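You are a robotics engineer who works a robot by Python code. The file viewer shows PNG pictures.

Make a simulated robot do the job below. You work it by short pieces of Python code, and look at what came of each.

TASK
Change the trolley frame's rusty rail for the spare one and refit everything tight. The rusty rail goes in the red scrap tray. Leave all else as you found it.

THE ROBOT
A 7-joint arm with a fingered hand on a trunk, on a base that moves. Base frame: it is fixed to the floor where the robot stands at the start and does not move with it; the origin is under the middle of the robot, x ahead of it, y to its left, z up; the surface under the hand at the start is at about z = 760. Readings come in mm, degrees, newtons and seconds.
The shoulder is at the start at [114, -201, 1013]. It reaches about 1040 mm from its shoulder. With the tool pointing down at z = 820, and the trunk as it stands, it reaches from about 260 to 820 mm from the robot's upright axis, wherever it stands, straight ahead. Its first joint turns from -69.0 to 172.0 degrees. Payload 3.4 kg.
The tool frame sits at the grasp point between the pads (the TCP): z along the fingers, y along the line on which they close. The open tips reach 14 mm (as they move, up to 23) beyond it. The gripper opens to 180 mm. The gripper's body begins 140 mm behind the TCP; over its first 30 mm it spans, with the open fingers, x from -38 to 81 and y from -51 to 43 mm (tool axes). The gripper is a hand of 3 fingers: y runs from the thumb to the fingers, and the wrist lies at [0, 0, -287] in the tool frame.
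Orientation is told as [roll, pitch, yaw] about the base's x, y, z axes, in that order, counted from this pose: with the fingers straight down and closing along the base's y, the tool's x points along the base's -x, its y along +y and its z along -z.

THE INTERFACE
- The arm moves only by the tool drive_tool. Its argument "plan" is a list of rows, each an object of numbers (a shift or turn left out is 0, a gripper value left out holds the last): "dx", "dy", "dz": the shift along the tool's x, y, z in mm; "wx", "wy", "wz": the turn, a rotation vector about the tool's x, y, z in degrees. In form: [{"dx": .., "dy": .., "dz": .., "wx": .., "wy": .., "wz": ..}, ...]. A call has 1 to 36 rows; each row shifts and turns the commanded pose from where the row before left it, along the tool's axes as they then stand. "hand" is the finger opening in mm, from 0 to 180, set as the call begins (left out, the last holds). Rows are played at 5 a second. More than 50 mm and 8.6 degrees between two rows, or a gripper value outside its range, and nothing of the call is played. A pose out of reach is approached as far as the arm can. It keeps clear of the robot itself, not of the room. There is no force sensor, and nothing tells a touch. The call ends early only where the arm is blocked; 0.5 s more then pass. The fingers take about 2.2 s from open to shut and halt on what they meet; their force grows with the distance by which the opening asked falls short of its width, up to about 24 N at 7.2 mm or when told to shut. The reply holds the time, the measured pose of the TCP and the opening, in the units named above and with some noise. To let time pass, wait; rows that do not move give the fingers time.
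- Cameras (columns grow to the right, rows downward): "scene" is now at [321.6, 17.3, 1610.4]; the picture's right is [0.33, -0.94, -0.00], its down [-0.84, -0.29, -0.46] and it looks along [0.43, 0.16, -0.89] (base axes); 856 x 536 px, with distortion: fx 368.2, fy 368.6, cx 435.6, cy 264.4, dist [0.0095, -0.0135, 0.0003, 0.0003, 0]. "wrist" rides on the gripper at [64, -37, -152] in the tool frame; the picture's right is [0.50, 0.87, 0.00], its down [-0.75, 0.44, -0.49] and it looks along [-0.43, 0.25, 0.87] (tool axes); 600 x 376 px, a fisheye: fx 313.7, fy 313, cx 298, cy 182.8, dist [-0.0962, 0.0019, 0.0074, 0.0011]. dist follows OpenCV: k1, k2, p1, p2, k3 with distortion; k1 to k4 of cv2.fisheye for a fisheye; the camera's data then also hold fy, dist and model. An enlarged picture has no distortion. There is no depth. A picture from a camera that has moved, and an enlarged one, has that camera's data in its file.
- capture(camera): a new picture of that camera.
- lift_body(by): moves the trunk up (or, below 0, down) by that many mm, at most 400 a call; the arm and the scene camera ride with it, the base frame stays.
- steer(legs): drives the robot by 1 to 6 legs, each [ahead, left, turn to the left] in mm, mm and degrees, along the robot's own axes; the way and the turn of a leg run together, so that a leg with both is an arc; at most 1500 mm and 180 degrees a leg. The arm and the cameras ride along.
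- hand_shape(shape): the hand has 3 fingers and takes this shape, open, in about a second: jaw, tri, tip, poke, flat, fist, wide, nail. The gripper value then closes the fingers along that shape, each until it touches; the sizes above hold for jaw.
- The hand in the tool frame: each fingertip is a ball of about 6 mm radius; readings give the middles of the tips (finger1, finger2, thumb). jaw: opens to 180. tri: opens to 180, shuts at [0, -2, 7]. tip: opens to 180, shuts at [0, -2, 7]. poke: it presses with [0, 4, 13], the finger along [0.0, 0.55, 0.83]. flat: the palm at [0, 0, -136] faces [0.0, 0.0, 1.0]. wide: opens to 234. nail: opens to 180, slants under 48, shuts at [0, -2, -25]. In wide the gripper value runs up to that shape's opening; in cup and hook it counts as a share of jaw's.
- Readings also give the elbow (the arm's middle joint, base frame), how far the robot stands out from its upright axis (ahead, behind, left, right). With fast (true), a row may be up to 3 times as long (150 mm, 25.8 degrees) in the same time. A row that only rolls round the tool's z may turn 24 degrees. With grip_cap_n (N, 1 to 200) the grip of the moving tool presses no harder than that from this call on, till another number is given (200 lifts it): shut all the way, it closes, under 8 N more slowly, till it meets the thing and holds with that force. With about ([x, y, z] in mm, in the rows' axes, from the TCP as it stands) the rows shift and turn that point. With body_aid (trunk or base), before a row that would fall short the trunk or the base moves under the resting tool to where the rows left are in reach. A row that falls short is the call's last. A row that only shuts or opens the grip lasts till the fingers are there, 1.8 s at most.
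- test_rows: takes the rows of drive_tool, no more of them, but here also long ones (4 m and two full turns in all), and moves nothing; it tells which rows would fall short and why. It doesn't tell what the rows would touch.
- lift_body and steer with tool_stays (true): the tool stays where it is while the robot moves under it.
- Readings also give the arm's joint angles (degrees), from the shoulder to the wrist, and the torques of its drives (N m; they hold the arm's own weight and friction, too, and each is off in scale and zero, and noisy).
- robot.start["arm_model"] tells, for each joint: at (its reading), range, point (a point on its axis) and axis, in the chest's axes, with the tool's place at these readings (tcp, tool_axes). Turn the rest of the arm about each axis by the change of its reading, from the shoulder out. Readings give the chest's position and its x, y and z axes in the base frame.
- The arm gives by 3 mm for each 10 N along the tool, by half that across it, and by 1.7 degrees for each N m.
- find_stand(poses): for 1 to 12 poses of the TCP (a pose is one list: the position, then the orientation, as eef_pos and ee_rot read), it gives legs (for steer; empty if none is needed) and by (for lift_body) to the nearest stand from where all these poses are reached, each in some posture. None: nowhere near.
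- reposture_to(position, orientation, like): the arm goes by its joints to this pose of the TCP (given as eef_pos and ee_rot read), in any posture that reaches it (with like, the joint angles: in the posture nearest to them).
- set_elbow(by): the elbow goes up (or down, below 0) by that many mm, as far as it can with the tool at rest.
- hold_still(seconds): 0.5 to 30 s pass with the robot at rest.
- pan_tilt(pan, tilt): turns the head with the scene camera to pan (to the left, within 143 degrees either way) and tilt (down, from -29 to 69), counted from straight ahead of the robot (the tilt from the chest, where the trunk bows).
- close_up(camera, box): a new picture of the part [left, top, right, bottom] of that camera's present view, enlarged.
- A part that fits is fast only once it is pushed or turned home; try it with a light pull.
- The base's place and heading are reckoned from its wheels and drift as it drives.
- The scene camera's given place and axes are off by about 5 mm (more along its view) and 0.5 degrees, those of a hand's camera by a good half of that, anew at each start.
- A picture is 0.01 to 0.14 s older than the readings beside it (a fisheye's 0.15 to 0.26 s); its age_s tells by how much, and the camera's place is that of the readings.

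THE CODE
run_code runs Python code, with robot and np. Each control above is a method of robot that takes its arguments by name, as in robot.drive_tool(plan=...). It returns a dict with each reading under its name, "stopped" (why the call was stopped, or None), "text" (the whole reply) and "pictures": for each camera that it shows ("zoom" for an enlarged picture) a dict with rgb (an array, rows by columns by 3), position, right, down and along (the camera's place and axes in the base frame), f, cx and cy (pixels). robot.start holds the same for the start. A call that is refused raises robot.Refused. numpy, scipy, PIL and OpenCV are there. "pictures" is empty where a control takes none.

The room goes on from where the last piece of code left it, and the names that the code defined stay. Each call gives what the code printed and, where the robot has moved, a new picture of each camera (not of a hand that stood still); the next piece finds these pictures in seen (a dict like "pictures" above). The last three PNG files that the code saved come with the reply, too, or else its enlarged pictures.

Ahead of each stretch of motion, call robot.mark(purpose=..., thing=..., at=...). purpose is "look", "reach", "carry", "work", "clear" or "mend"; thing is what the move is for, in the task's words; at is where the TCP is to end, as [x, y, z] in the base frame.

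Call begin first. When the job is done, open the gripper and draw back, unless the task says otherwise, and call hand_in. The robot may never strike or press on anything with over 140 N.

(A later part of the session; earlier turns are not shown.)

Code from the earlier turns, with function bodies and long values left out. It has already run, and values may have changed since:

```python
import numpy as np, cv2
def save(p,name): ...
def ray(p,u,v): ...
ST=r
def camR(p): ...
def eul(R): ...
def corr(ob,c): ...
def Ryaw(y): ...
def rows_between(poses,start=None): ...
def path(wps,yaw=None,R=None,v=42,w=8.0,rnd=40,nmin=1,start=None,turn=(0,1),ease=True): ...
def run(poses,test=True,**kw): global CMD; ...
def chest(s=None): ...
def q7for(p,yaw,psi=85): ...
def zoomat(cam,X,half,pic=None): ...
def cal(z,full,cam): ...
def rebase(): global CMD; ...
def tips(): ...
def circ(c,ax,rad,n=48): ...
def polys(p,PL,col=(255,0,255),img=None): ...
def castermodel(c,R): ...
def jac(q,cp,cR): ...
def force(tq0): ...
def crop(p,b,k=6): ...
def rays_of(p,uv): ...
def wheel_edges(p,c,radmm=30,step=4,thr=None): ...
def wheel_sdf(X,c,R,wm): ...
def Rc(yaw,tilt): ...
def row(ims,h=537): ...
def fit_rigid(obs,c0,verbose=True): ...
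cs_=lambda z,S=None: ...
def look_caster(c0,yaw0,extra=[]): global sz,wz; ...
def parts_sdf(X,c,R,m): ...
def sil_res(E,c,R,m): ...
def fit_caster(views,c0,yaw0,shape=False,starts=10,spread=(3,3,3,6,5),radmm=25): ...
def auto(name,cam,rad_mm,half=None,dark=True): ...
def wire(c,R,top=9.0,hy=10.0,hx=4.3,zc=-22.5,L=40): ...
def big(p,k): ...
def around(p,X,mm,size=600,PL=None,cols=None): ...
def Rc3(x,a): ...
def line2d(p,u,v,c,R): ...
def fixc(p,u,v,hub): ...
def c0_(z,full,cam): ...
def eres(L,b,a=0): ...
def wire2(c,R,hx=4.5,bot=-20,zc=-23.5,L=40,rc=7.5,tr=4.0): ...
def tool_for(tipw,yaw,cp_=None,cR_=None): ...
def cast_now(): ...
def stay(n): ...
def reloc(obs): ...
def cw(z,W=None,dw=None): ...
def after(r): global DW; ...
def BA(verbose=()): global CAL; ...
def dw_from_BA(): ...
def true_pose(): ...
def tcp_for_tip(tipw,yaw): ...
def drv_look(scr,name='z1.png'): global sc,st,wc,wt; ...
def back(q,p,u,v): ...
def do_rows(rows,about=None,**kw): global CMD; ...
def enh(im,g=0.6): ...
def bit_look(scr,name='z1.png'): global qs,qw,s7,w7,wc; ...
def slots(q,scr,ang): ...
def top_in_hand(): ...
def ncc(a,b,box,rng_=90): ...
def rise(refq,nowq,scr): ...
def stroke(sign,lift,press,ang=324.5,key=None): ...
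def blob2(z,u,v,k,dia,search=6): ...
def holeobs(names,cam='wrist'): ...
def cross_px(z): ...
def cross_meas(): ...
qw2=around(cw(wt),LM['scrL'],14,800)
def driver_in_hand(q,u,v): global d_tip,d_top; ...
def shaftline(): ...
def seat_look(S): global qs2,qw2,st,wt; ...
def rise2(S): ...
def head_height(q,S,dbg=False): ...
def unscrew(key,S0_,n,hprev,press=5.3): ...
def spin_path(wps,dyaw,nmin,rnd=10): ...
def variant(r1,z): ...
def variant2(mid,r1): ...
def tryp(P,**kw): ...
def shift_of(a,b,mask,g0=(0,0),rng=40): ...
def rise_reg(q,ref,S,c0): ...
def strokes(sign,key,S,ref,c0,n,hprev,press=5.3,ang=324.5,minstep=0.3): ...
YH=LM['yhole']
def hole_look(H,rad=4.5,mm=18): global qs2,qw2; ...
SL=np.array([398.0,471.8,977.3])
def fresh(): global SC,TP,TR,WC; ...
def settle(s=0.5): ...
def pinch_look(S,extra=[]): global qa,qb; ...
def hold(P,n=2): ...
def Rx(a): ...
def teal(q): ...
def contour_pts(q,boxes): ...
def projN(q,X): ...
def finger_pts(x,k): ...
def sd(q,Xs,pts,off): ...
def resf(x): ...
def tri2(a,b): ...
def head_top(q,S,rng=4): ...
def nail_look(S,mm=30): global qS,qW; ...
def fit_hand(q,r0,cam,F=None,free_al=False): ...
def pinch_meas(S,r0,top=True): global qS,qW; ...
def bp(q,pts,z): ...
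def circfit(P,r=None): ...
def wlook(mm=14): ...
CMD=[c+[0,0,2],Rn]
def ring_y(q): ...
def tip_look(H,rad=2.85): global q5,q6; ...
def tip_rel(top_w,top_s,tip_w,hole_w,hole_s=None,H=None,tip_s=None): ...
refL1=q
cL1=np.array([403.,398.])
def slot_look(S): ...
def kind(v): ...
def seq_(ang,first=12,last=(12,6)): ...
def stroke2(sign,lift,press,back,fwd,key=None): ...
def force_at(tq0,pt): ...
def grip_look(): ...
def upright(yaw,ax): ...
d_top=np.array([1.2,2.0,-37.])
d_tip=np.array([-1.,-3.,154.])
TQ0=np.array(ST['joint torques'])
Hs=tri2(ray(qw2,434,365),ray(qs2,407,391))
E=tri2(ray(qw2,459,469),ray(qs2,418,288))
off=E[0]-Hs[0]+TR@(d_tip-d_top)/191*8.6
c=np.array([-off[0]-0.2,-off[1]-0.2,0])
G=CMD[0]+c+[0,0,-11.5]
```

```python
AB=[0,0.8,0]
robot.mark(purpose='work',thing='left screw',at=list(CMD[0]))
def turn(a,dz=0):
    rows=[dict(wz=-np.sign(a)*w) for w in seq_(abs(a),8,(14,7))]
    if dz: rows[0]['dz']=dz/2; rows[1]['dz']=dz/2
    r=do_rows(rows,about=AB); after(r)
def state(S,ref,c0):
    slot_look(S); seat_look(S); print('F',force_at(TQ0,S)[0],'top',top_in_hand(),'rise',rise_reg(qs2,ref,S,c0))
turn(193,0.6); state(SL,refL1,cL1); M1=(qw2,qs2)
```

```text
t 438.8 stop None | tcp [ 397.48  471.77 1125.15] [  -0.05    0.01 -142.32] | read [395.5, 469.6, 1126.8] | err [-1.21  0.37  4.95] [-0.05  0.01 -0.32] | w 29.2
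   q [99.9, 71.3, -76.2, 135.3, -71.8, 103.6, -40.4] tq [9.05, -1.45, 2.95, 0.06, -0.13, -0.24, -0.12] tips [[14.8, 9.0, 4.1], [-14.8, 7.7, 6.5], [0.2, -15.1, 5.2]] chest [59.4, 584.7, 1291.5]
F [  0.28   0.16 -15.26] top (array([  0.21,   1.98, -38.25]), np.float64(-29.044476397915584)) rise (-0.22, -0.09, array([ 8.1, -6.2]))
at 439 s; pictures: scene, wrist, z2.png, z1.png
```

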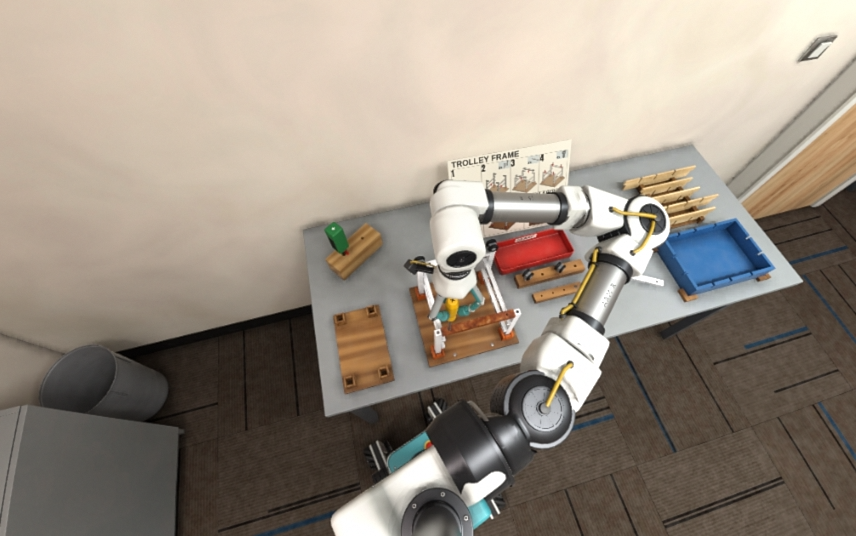

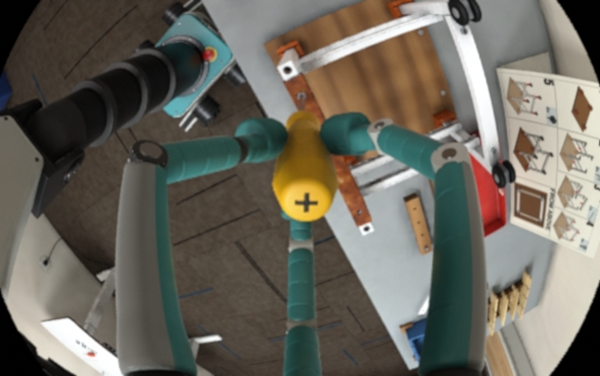

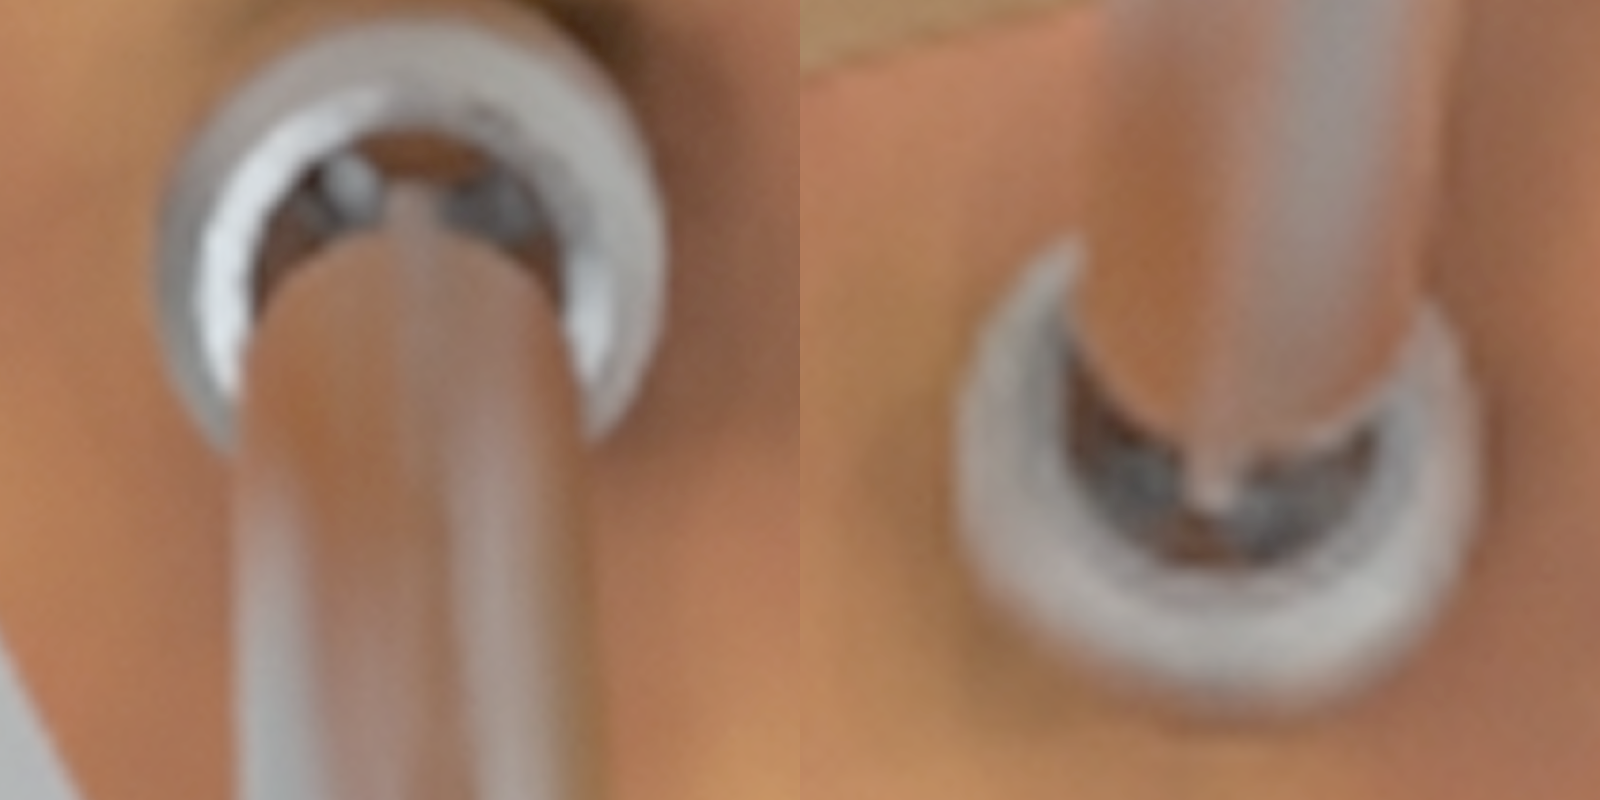

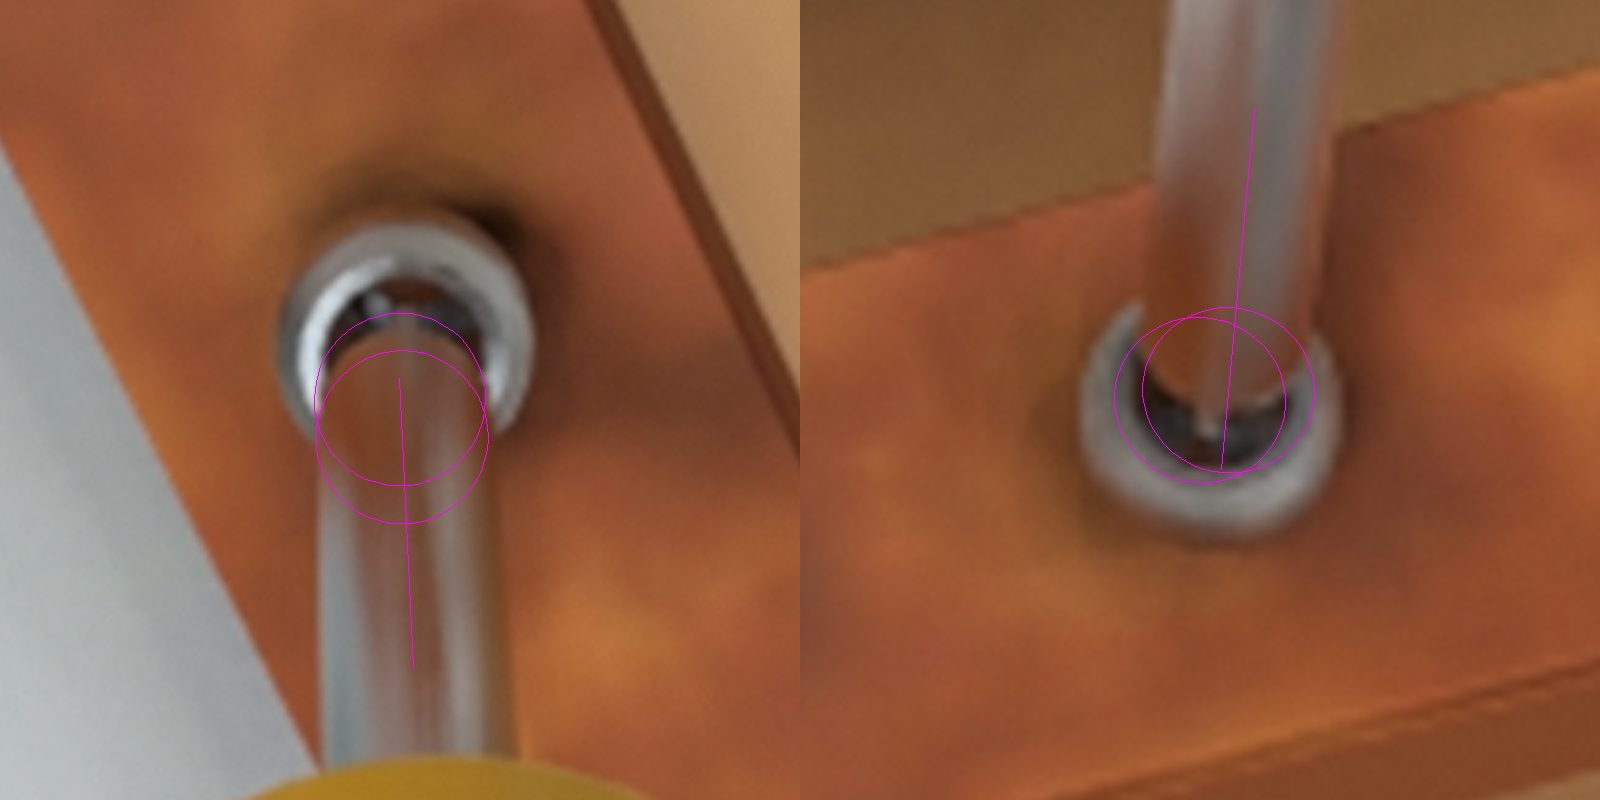

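```python
robot.mark(purpose='work',thing='left screw',at=list(CMD[0]+[0,0,-3.9]))
r=do_rows([dict(dz=1.3)]*3+[{}]); after(r); print(force_at(TQ0,SL),top_in_hand())
turn(90); state(SL,refL1,cL1); M2=(qw2,qs2)
```

```text
t 440.2 stop None | tcp [ 397.32  470.06 1124.22] [   0.08    0.12 -142.31] | read [397.4, 470.5, 1125.5] | err [-1.37 -1.33  7.92] [ 0.08  0.12 -0.31] | w 30.7
   q [99.7, 71.5, -76.2, 135.3, -72.1, 103.5, -40.6] tq [7.23, -1.6, 1.06, 0.61, -0.55, -0.23, -0.12] tips [[14.5, 8.8, 5.0], [-14.5, 8.5, 4.8], [-0.5, -15.0, 4.3]] chest [59.4, 585.3, 1291.8]
(array([  0.25,   0.23, -22.45]), array([0.62])) (array([  0.6 ,   1.94, -39.06]), np.float64(-29.2877546353239))
t 442.1 stop None | tcp [ 398.38  470.33 1123.36] [  0.29   0.11 -52.33] | read [395.9, 469.8, 1125.3] | err [-0.18  0.05  7.06] [ 0.29  0.11 -0.33] | w 30.7
   q [100.0, 71.4, -74.9, 135.2, -71.1, 104.2, -130.3] tq [8.43, -1.55, 1.05, 0.43, -0.27, -0.02, -0.06] tips [[14.5, 8.8, 5.0], [-14.5, 8.5, 4.8], [-0.5, -15.0, 4.3]] chest [60.0, 584.8, 1284.4]
F [ -0.11  -0.2  -20.48] top (array([  0.12,   1.87, -39.3 ]), np.float64(-28.78572163305881)) rise (0.1, 0.11, array([ 1.8, -1.8]))
at 442 s; pictures: scene, wrist, z2.png, z1.png
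```

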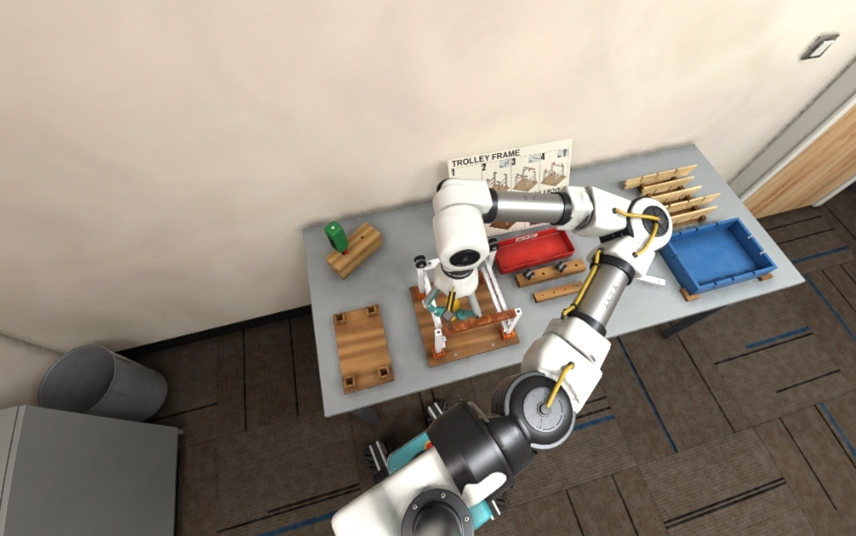

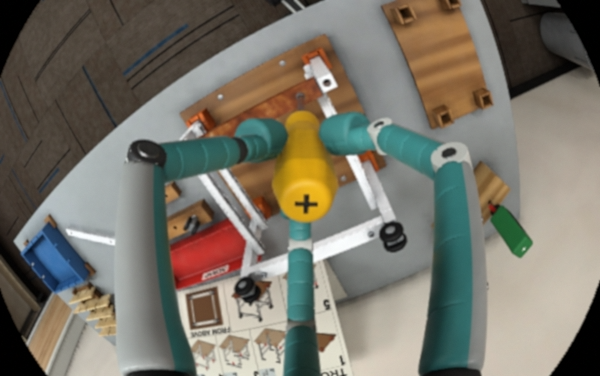

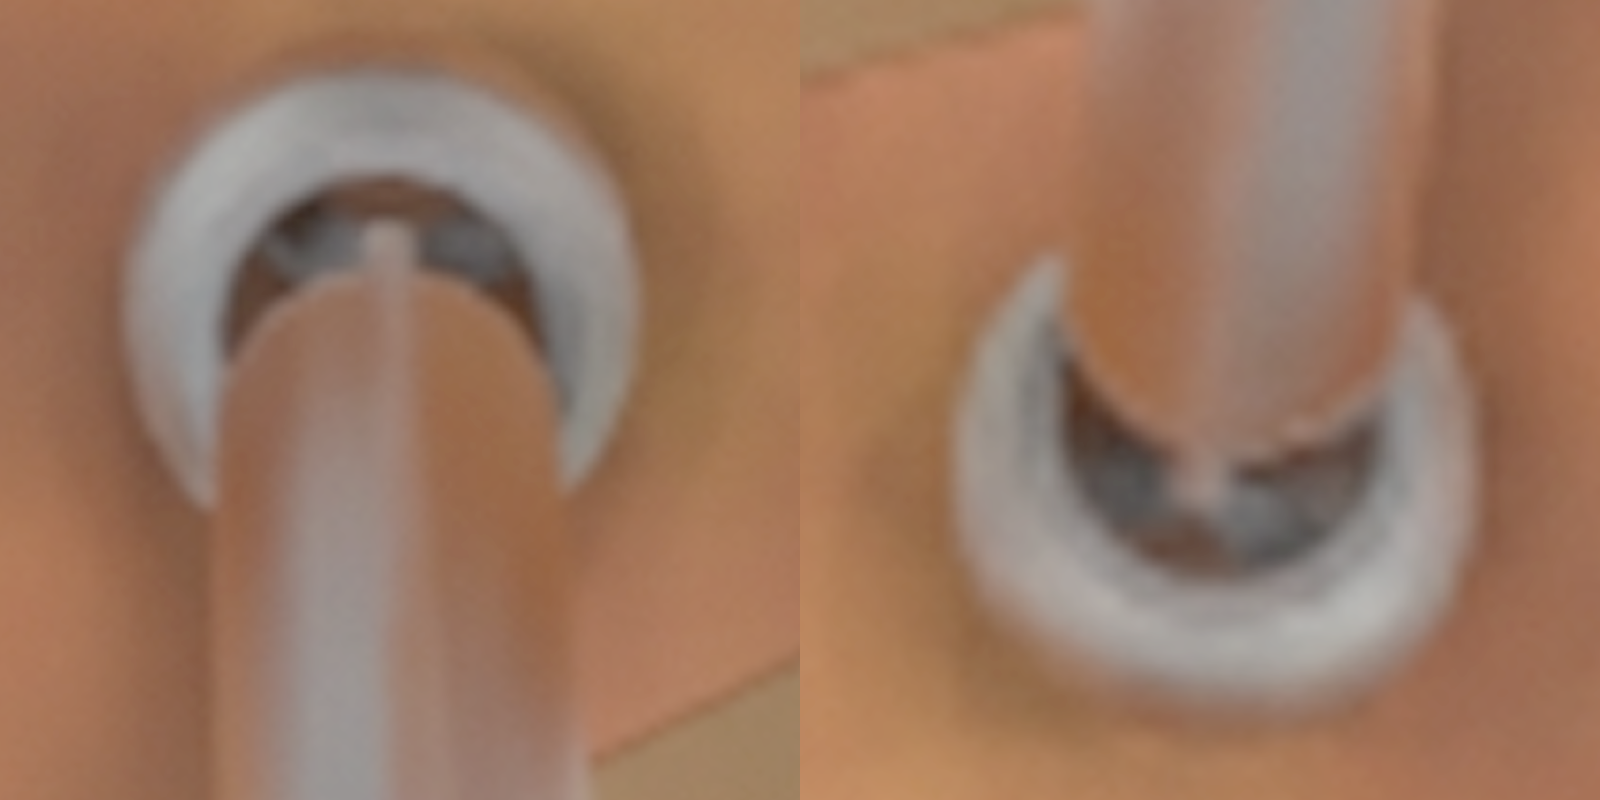

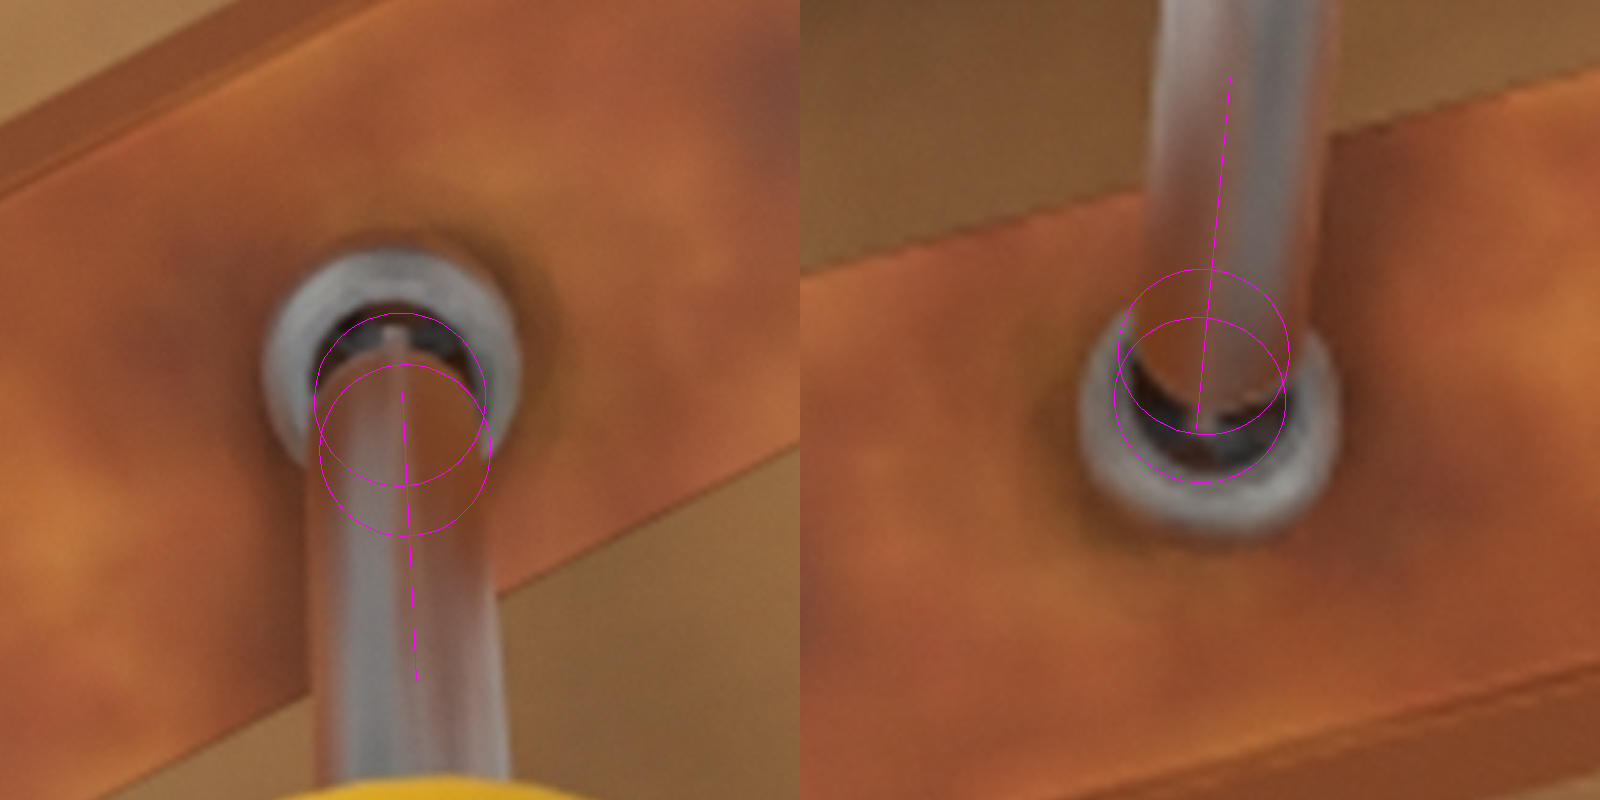

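```python
d_top=np.array([0.4,1.8,-38.3]); d_tip=np.array([-0.3,0.8,152.7])
Hh=np.array([817.6,682.3,827.3])+[0,0,16]-Ryaw(177)@d_tip+[1.4,1.3,0]
p=CMD[0].copy()
P1=hold(path([p+[0,0,62],[605,425,1182],[690,528,1178],[Hh[0]-25,Hh[1]-35,1100],Hh+[0,0,30],Hh],yaw=177,v=45,w=8.4,rnd=[25,50,50,50,20],turn=(0.08,0.92)),2)
print(len(P1),tryp(P1))
robot.mark(purpose='carry',thing='yellow screwdriver back to its stand',at=list(Hh))
r=run(P1)
print(top_in_hand()); hole_look(YH)
```

```text
23 every row is in reach
fingertips at the last pose, as now bent (base frame): [[832.0, 673.0, 991.0], [802.0, 674.0, 991.0], [818.0, 696.0, 992.0]]
t 447.4 stop None | tcp [818.77 681.11 993.85] [ -0.03  -0.15 177.02] | read [817.0, 681.1, 994.9] | err [-0.57 -3.27 -2.15] [-0.03 -0.15  0.02] | w 29.9
   q [91.4, 17.3, -91.9, 28.8, -88.4, 89.5, -54.7] tq [31.54, 0.69, 4.78, 0.68, 0.95, -0.18, -0.05] tips [[14.9, 7.7, 6.1], [-15.2, 7.3, 5.6], [-0.5, -15.0, 4.3]] chest [65.1, 586.9, 1287.6]
(array([  0.37,   3.06, -37.37]), np.float64(-29.599994554677163))
tip [818.04 680.42 841.15]
at 447 s; pictures: scene, wrist, z1.png
```

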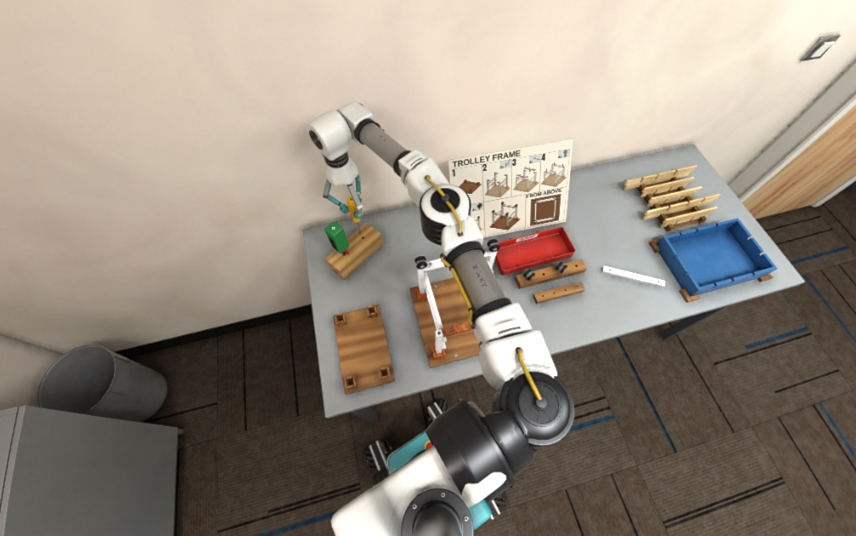

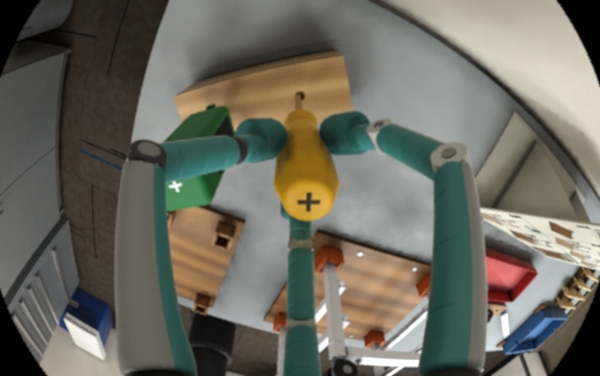

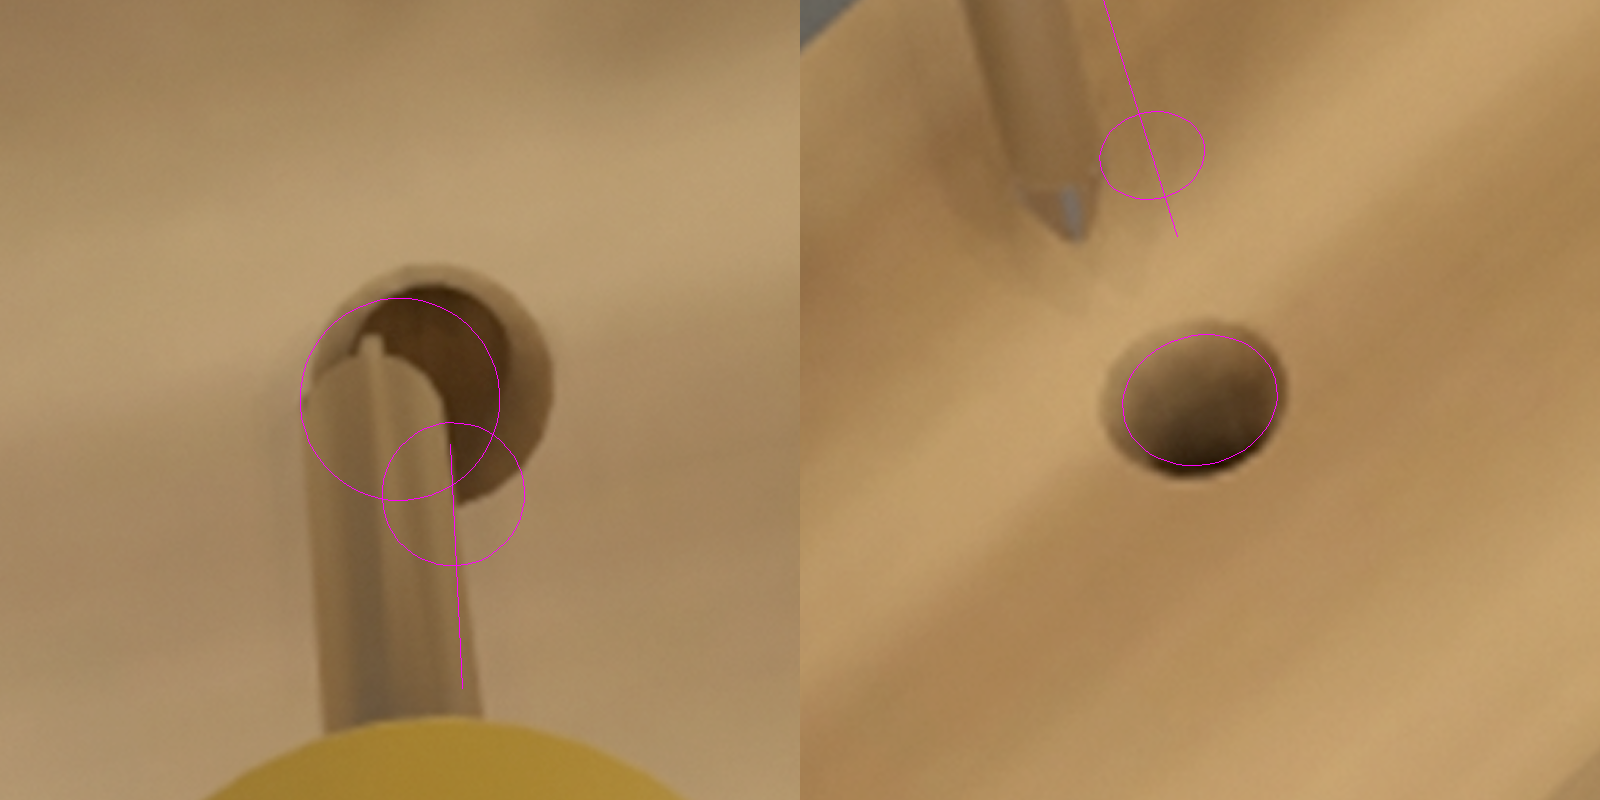

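```python
T=tri2(ray(qw2,372,372),ray(qs2,276,238)); H=tri2(ray(qw2,433,384),ray(qs2,394,400)); off=T[0]-H[0]; print(T,H,off)
d_tip=TR.T@(T[0]-TP); print(d_tip)
p=CMD[0].copy(); c=np.r_[-off[:2],0]+[0.5,1.0,0]
a=p+c+[0,0,-9]; b=p+c+[0,0,-off[2]-10]; G=p+c*0.6+[0,1.0,-off[2]-63.5]
robot.mark(purpose='carry',thing='yellow screwdriver back to its stand',at=list(G))
TQ0=np.array(ST['joint torques'])
r=run(path([a,b],v=10,rnd=4)); hole_look(YH); print(force(TQ0),G)
```

```text
(array([819.1 , 685.56, 841.2 ]), [np.float64(0.7253342613689706), np.float64(0.7253342613689359)]) (array([816.65, 681.46, 826.24]), [np.float64(0.8464041510477897), np.float64(0.846404151047817)]) [ 2.44  4.11 14.96]
[  0.49  -4.39 152.65]
t 448.6 stop None | tcp [817.06 677.9  971.34] [  0.06  -0.26 177.01] | read [814.7, 677.7, 971.5] | err [-0.34 -3.38  0.29] [ 0.06 -0.26  0.01] | w 30.0
   q [89.6, 18.1, -92.1, 30.0, -88.6, 87.6, -54.2] tq [30.64, 0.08, 4.56, -0.03, 0.87, -0.25, -0.12] tips [[14.9, 7.7, 6.1], [-15.9, 7.8, 5.8], [0.2, -15.5, 5.1]] chest [65.2, 587.1, 1287.5]
tip [817.07 682.13 818.68]
[ 0.32  0.03 -1.09] [818.17 683.52 917.54]
at 449 s; pictures: scene, wrist, z1.png
```

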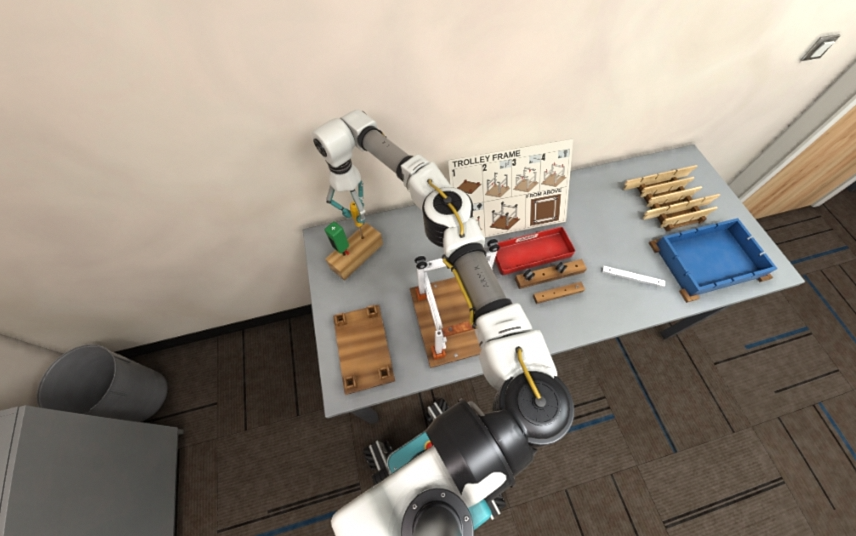

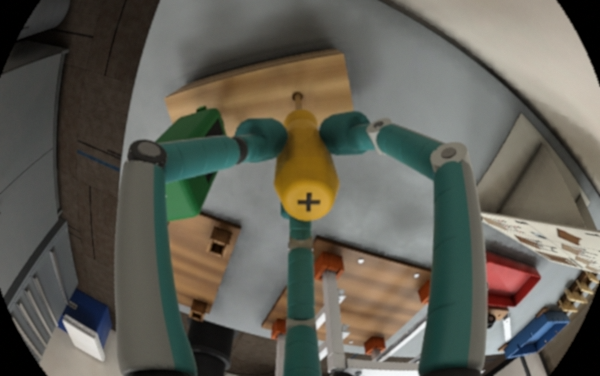

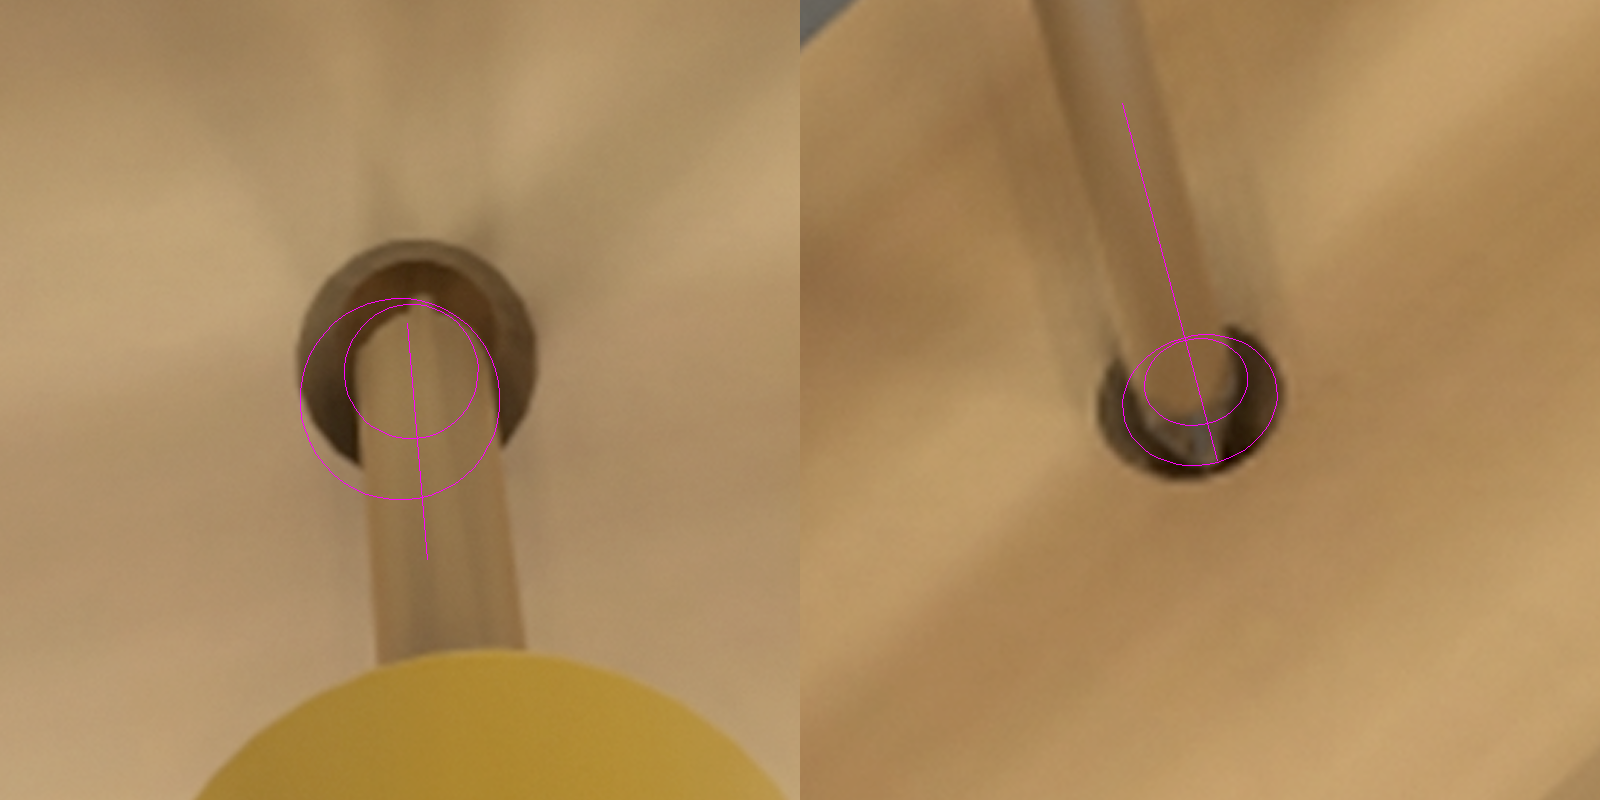

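```python
G=np.array([818.2,683.5,916.5])
r=run(path([G],v=22)); print(force(TQ0),top_in_hand())
p=CMD[0].copy(); M=np.array([715,575,1075.])
robot.mark(purpose='clear',thing='yellow screwdriver',at=list(M))
r=robot.drive_tool(plan=[{}],hand=54)
r=run(path([p+[0,0,105],M],v=45,rnd=35))
X=np.array([817,681,940.]); q=around(cs_(zoomat('scene',X,24)),X,60,800); save(q['rgb'],'z2.png')
G=np.array([400.6,471.6,964.])
robot.mark(purpose='reach',thing='left screw',at=list(G))
r=robot.hand_shape(shape='nail')
P=hold(path([[600,430,1075],[440,465,1040],G+[0,0,22],G],v=45,rnd=[50,50,15]),2)
r=run(P,hand=15)
pinch_meas(SL,13.4)
```

```text
t 449.8 stop None | tcp [816.14 679.51 916.01] [  0.06  -0.33 176.92] | read [814.3, 679.6, 916.8] | err [-2.06 -3.99 -0.49] [ 0.06 -0.33 -0.08] | w 29.9
   q [85.3, 16.8, -92.3, 27.4, -89.1, 83.4, -55.4] tq [30.55, 1.03, 4.31, 0.49, 0.82, -0.23, -0.05] tips [[14.9, 7.7, 6.1], [-15.9, 7.8, 5.8], [0.5, -15.6, 4.8]] chest [65.1, 587.1, 1287.6]
[ 0.25 -0.11 -1.48] (array([ -0.08,   2.45, -37.39]), np.float64(-28.02974894740003))
t 454.1 stop None | tcp [ 714.63  571.75 1076.52] [ -0.04  -0.23 176.95] | read [713.3, 572.4, 1077.3] | err [-0.37 -3.25  1.52] [-0.04 -0.23 -0.05] | w 54.2
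   q [101.0, 44.7, -93.6, 74.2, -84.3, 95.4, -36.6] tq [24.41, -2.11, 8.05, -0.59, 0.83, -0.22, -0.13] tips [[29.0, 16.9, 6.5], [-29.0, 17.1, 8.1], [-0.2, -33.2, 6.8]] chest [63.8, 586.3, 1281.9]
t 458.0 stop None | tcp [399.19 470.91 964.92] [ -0.01  -0.29 177.  ] | read [397.2, 470.0, 964.3] | err [-1.41 -0.69  0.92] [-0.01 -0.29 -0.  ] | w 13.2
   q [93.9, 74.0, -99.8, 139.1, -94.8, 85.1, -0.9] tq [12.1, 0.11, 5.99, 0.82, 0.85, -0.23, -0.14] tips [[9.3, 6.2, -26.3], [-10.1, 6.3, -26.5], [0.3, -11.6, -26.6]] chest [62.2, 584.9, 1286.2]
fit [ 0.08 -1.59 11.66 72.99] [ 0.18  1.92 12.84 72.99] | balls [398.7  470.58 985.81] 0.11 | top [399.13 471.3  974.38] 0.06 | balls-top [-0.43 -0.72 11.44]
at 458 s; pictures: scene, wrist, z2.png, z1.png
```

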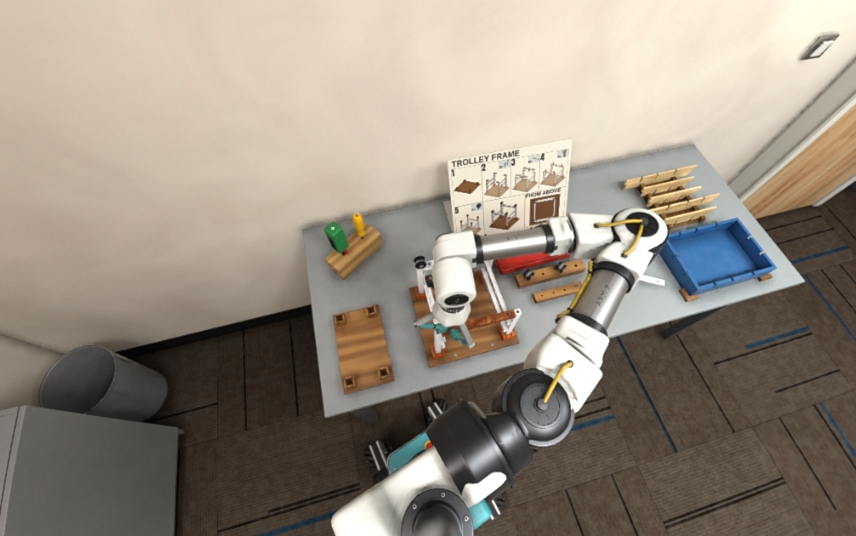

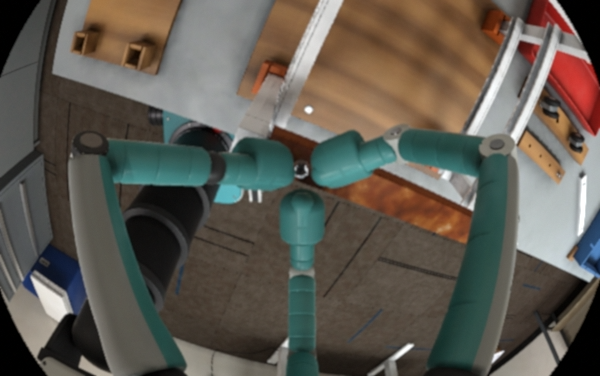

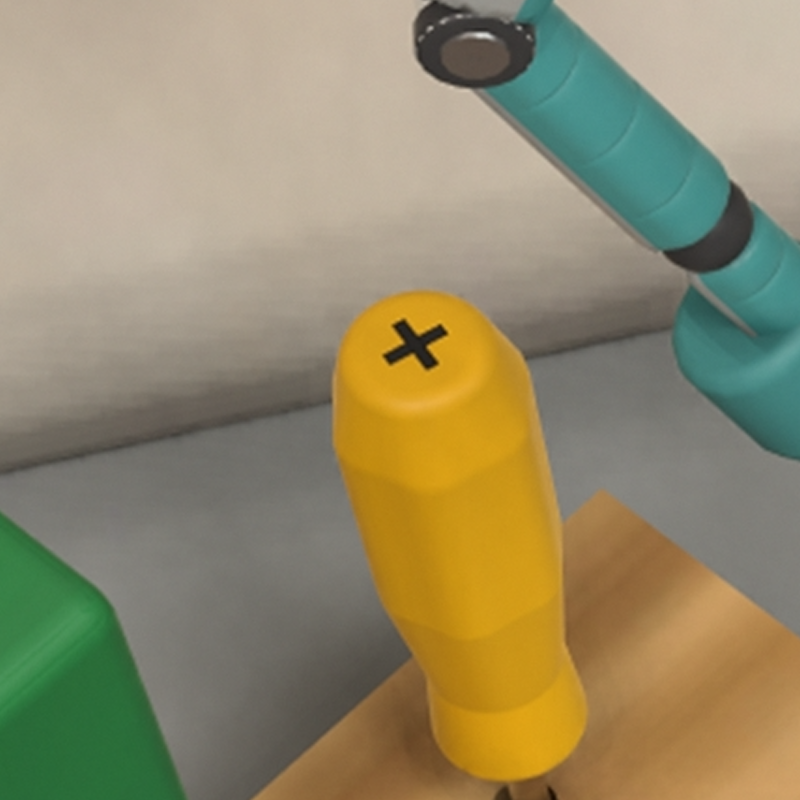

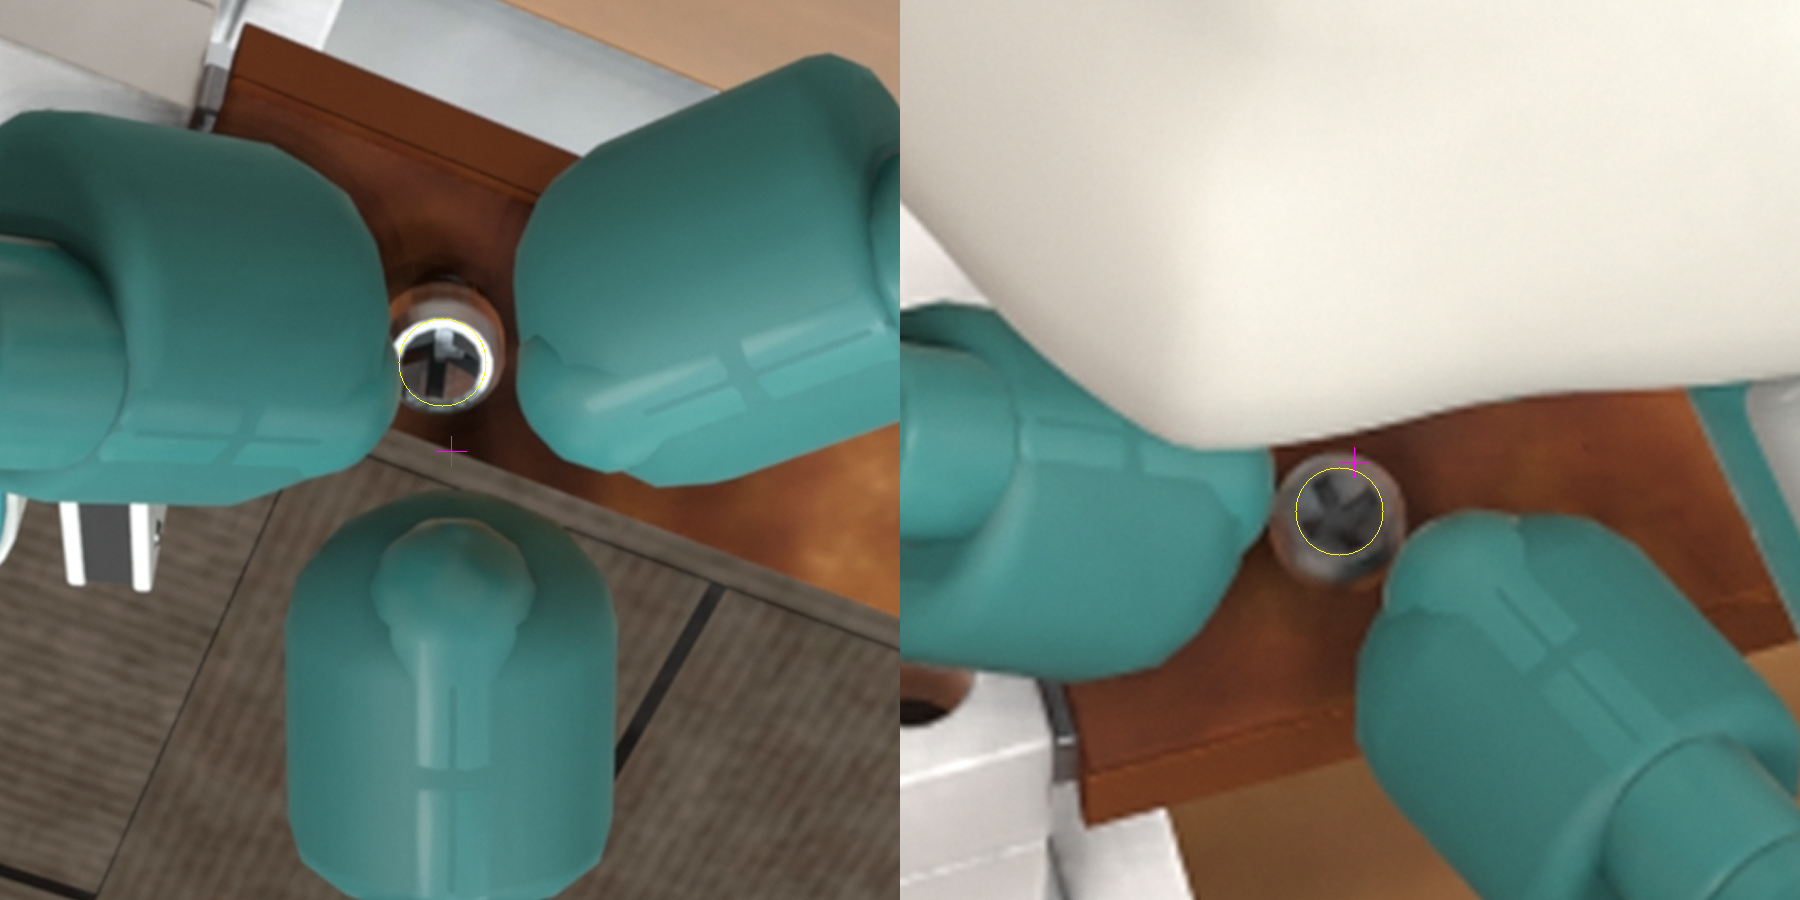

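```python
TQ0=np.array(ST['joint torques'])
G=np.array([CMD[0][0]+0.0,CMD[0][1]+0.2,951.0])
robot.mark(purpose='reach',thing='left screw',at=list(G))
r=run(hold(path([G+[0,0,7],G],v=5,rnd=2),2),hand=18.1)
pinch_meas(SL,14.8); print(force(TQ0))
```

```text
t 459.4 stop None | tcp [398.1  469.48 952.34] [ -0.02  -0.22 177.05] | read [398.5, 469.2, 954.5] | err [-2.5  -2.32  1.34] [-0.02 -0.22  0.05] | w 18.6
   q [92.5, 74.1, -100.4, 138.8, -96.5, 84.0, -1.1] tq [12.03, 0.44, 5.43, 1.45, 0.62, -0.04, -0.12] tips [[13.1, 8.1, -25.4], [-12.4, 7.2, -24.7], [0.1, -14.9, -25.3]] chest [61.9, 585.0, 1286.2]
fit [ 0.23 -2.26 14.96 73.01] [-0.81  0.13 15.74 72.99] | balls [399.17 469.85 974.86] 0.17 | top [398.79 471.2  975.91] 0.17 | balls-top [ 0.38 -1.35 -1.05]
[ 0.05 -0.67 -1.81]
at 459 s; pictures: scene, wrist, z1.png
```

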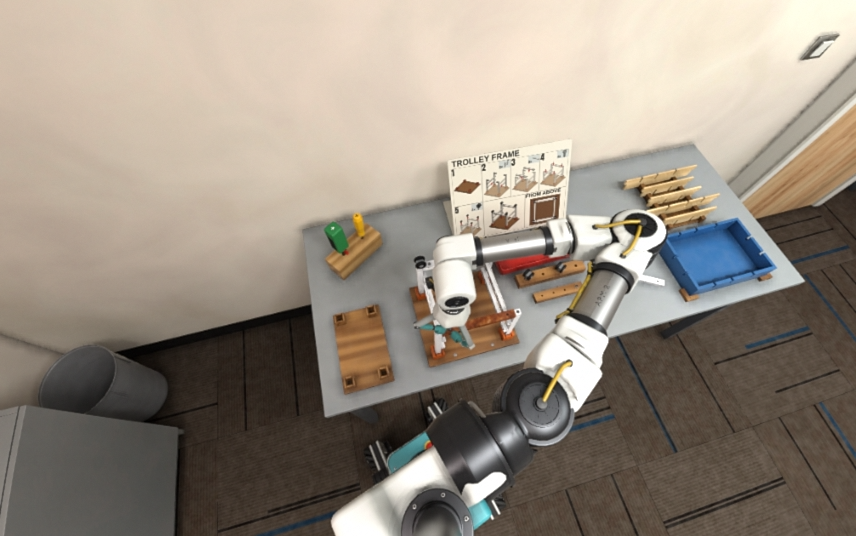

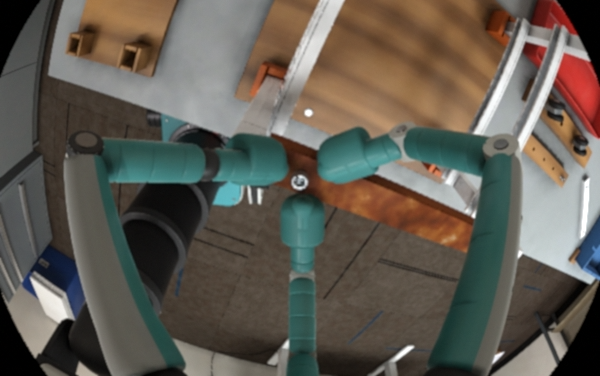

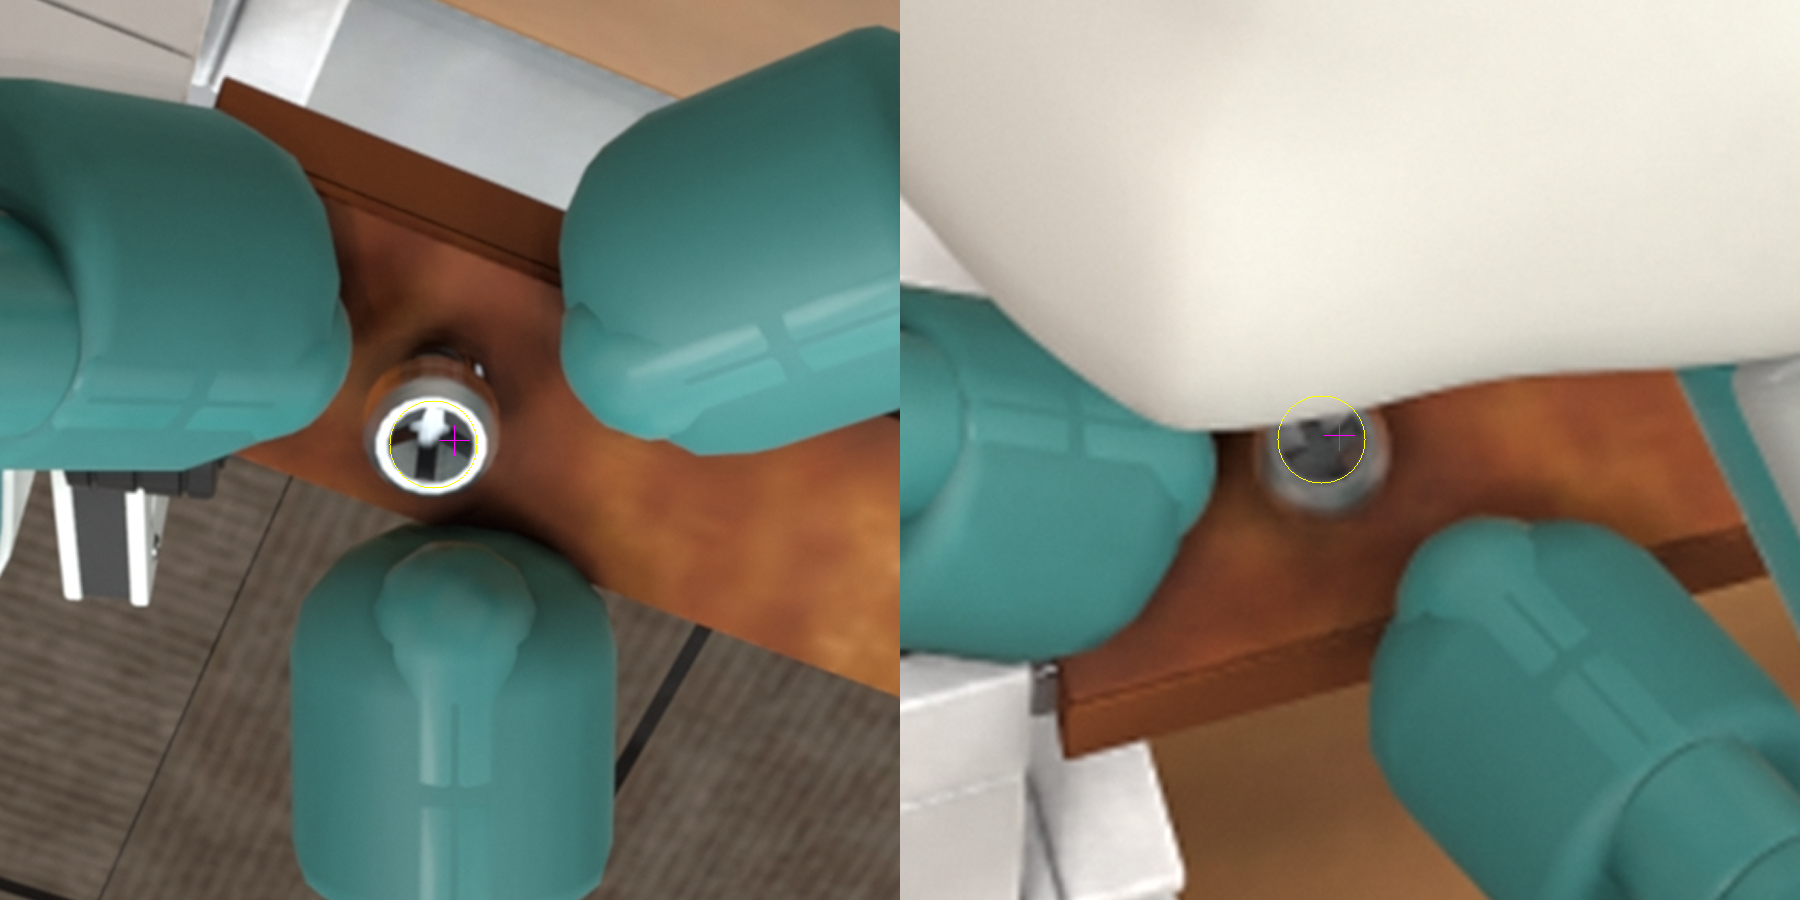

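```python
G=CMD[0]+[-0.2,1.3,-1.2]
robot.mark(purpose='reach',thing='left screw',at=list(G))
r=run(hold(path([G]),3),hand=0,grip_cap_n=5)
qa=wlook(); print(ring_y(qa),force(TQ0)); save(qa['rgb'],'z1.png')
```

```text
t 460.6 stop None | tcp [399.42 471.81 952.27] [  0.02  -0.05 177.  ] | read [398.1, 470.8, 952.2] | err [-0.98 -1.29  2.47] [ 0.02 -0.05  0.  ] | w 8.1
   q [92.3, 73.7, -100.5, 138.7, -96.7, 83.9, -0.8] tq [11.57, 0.55, 5.21, 1.32, 0.66, -0.13, -0.11] tips [[7.0, 4.0, -25.5], [-8.2, 5.2, -25.8], [0.2, -8.4, -25.8]] chest [61.8, 585.3, 1286.2]
(np.float64(268.0), np.float64(321.4), 2097) [-0.21 -0.35 -2.76]
at 461 s; pictures: scene, wrist, z1.png
```

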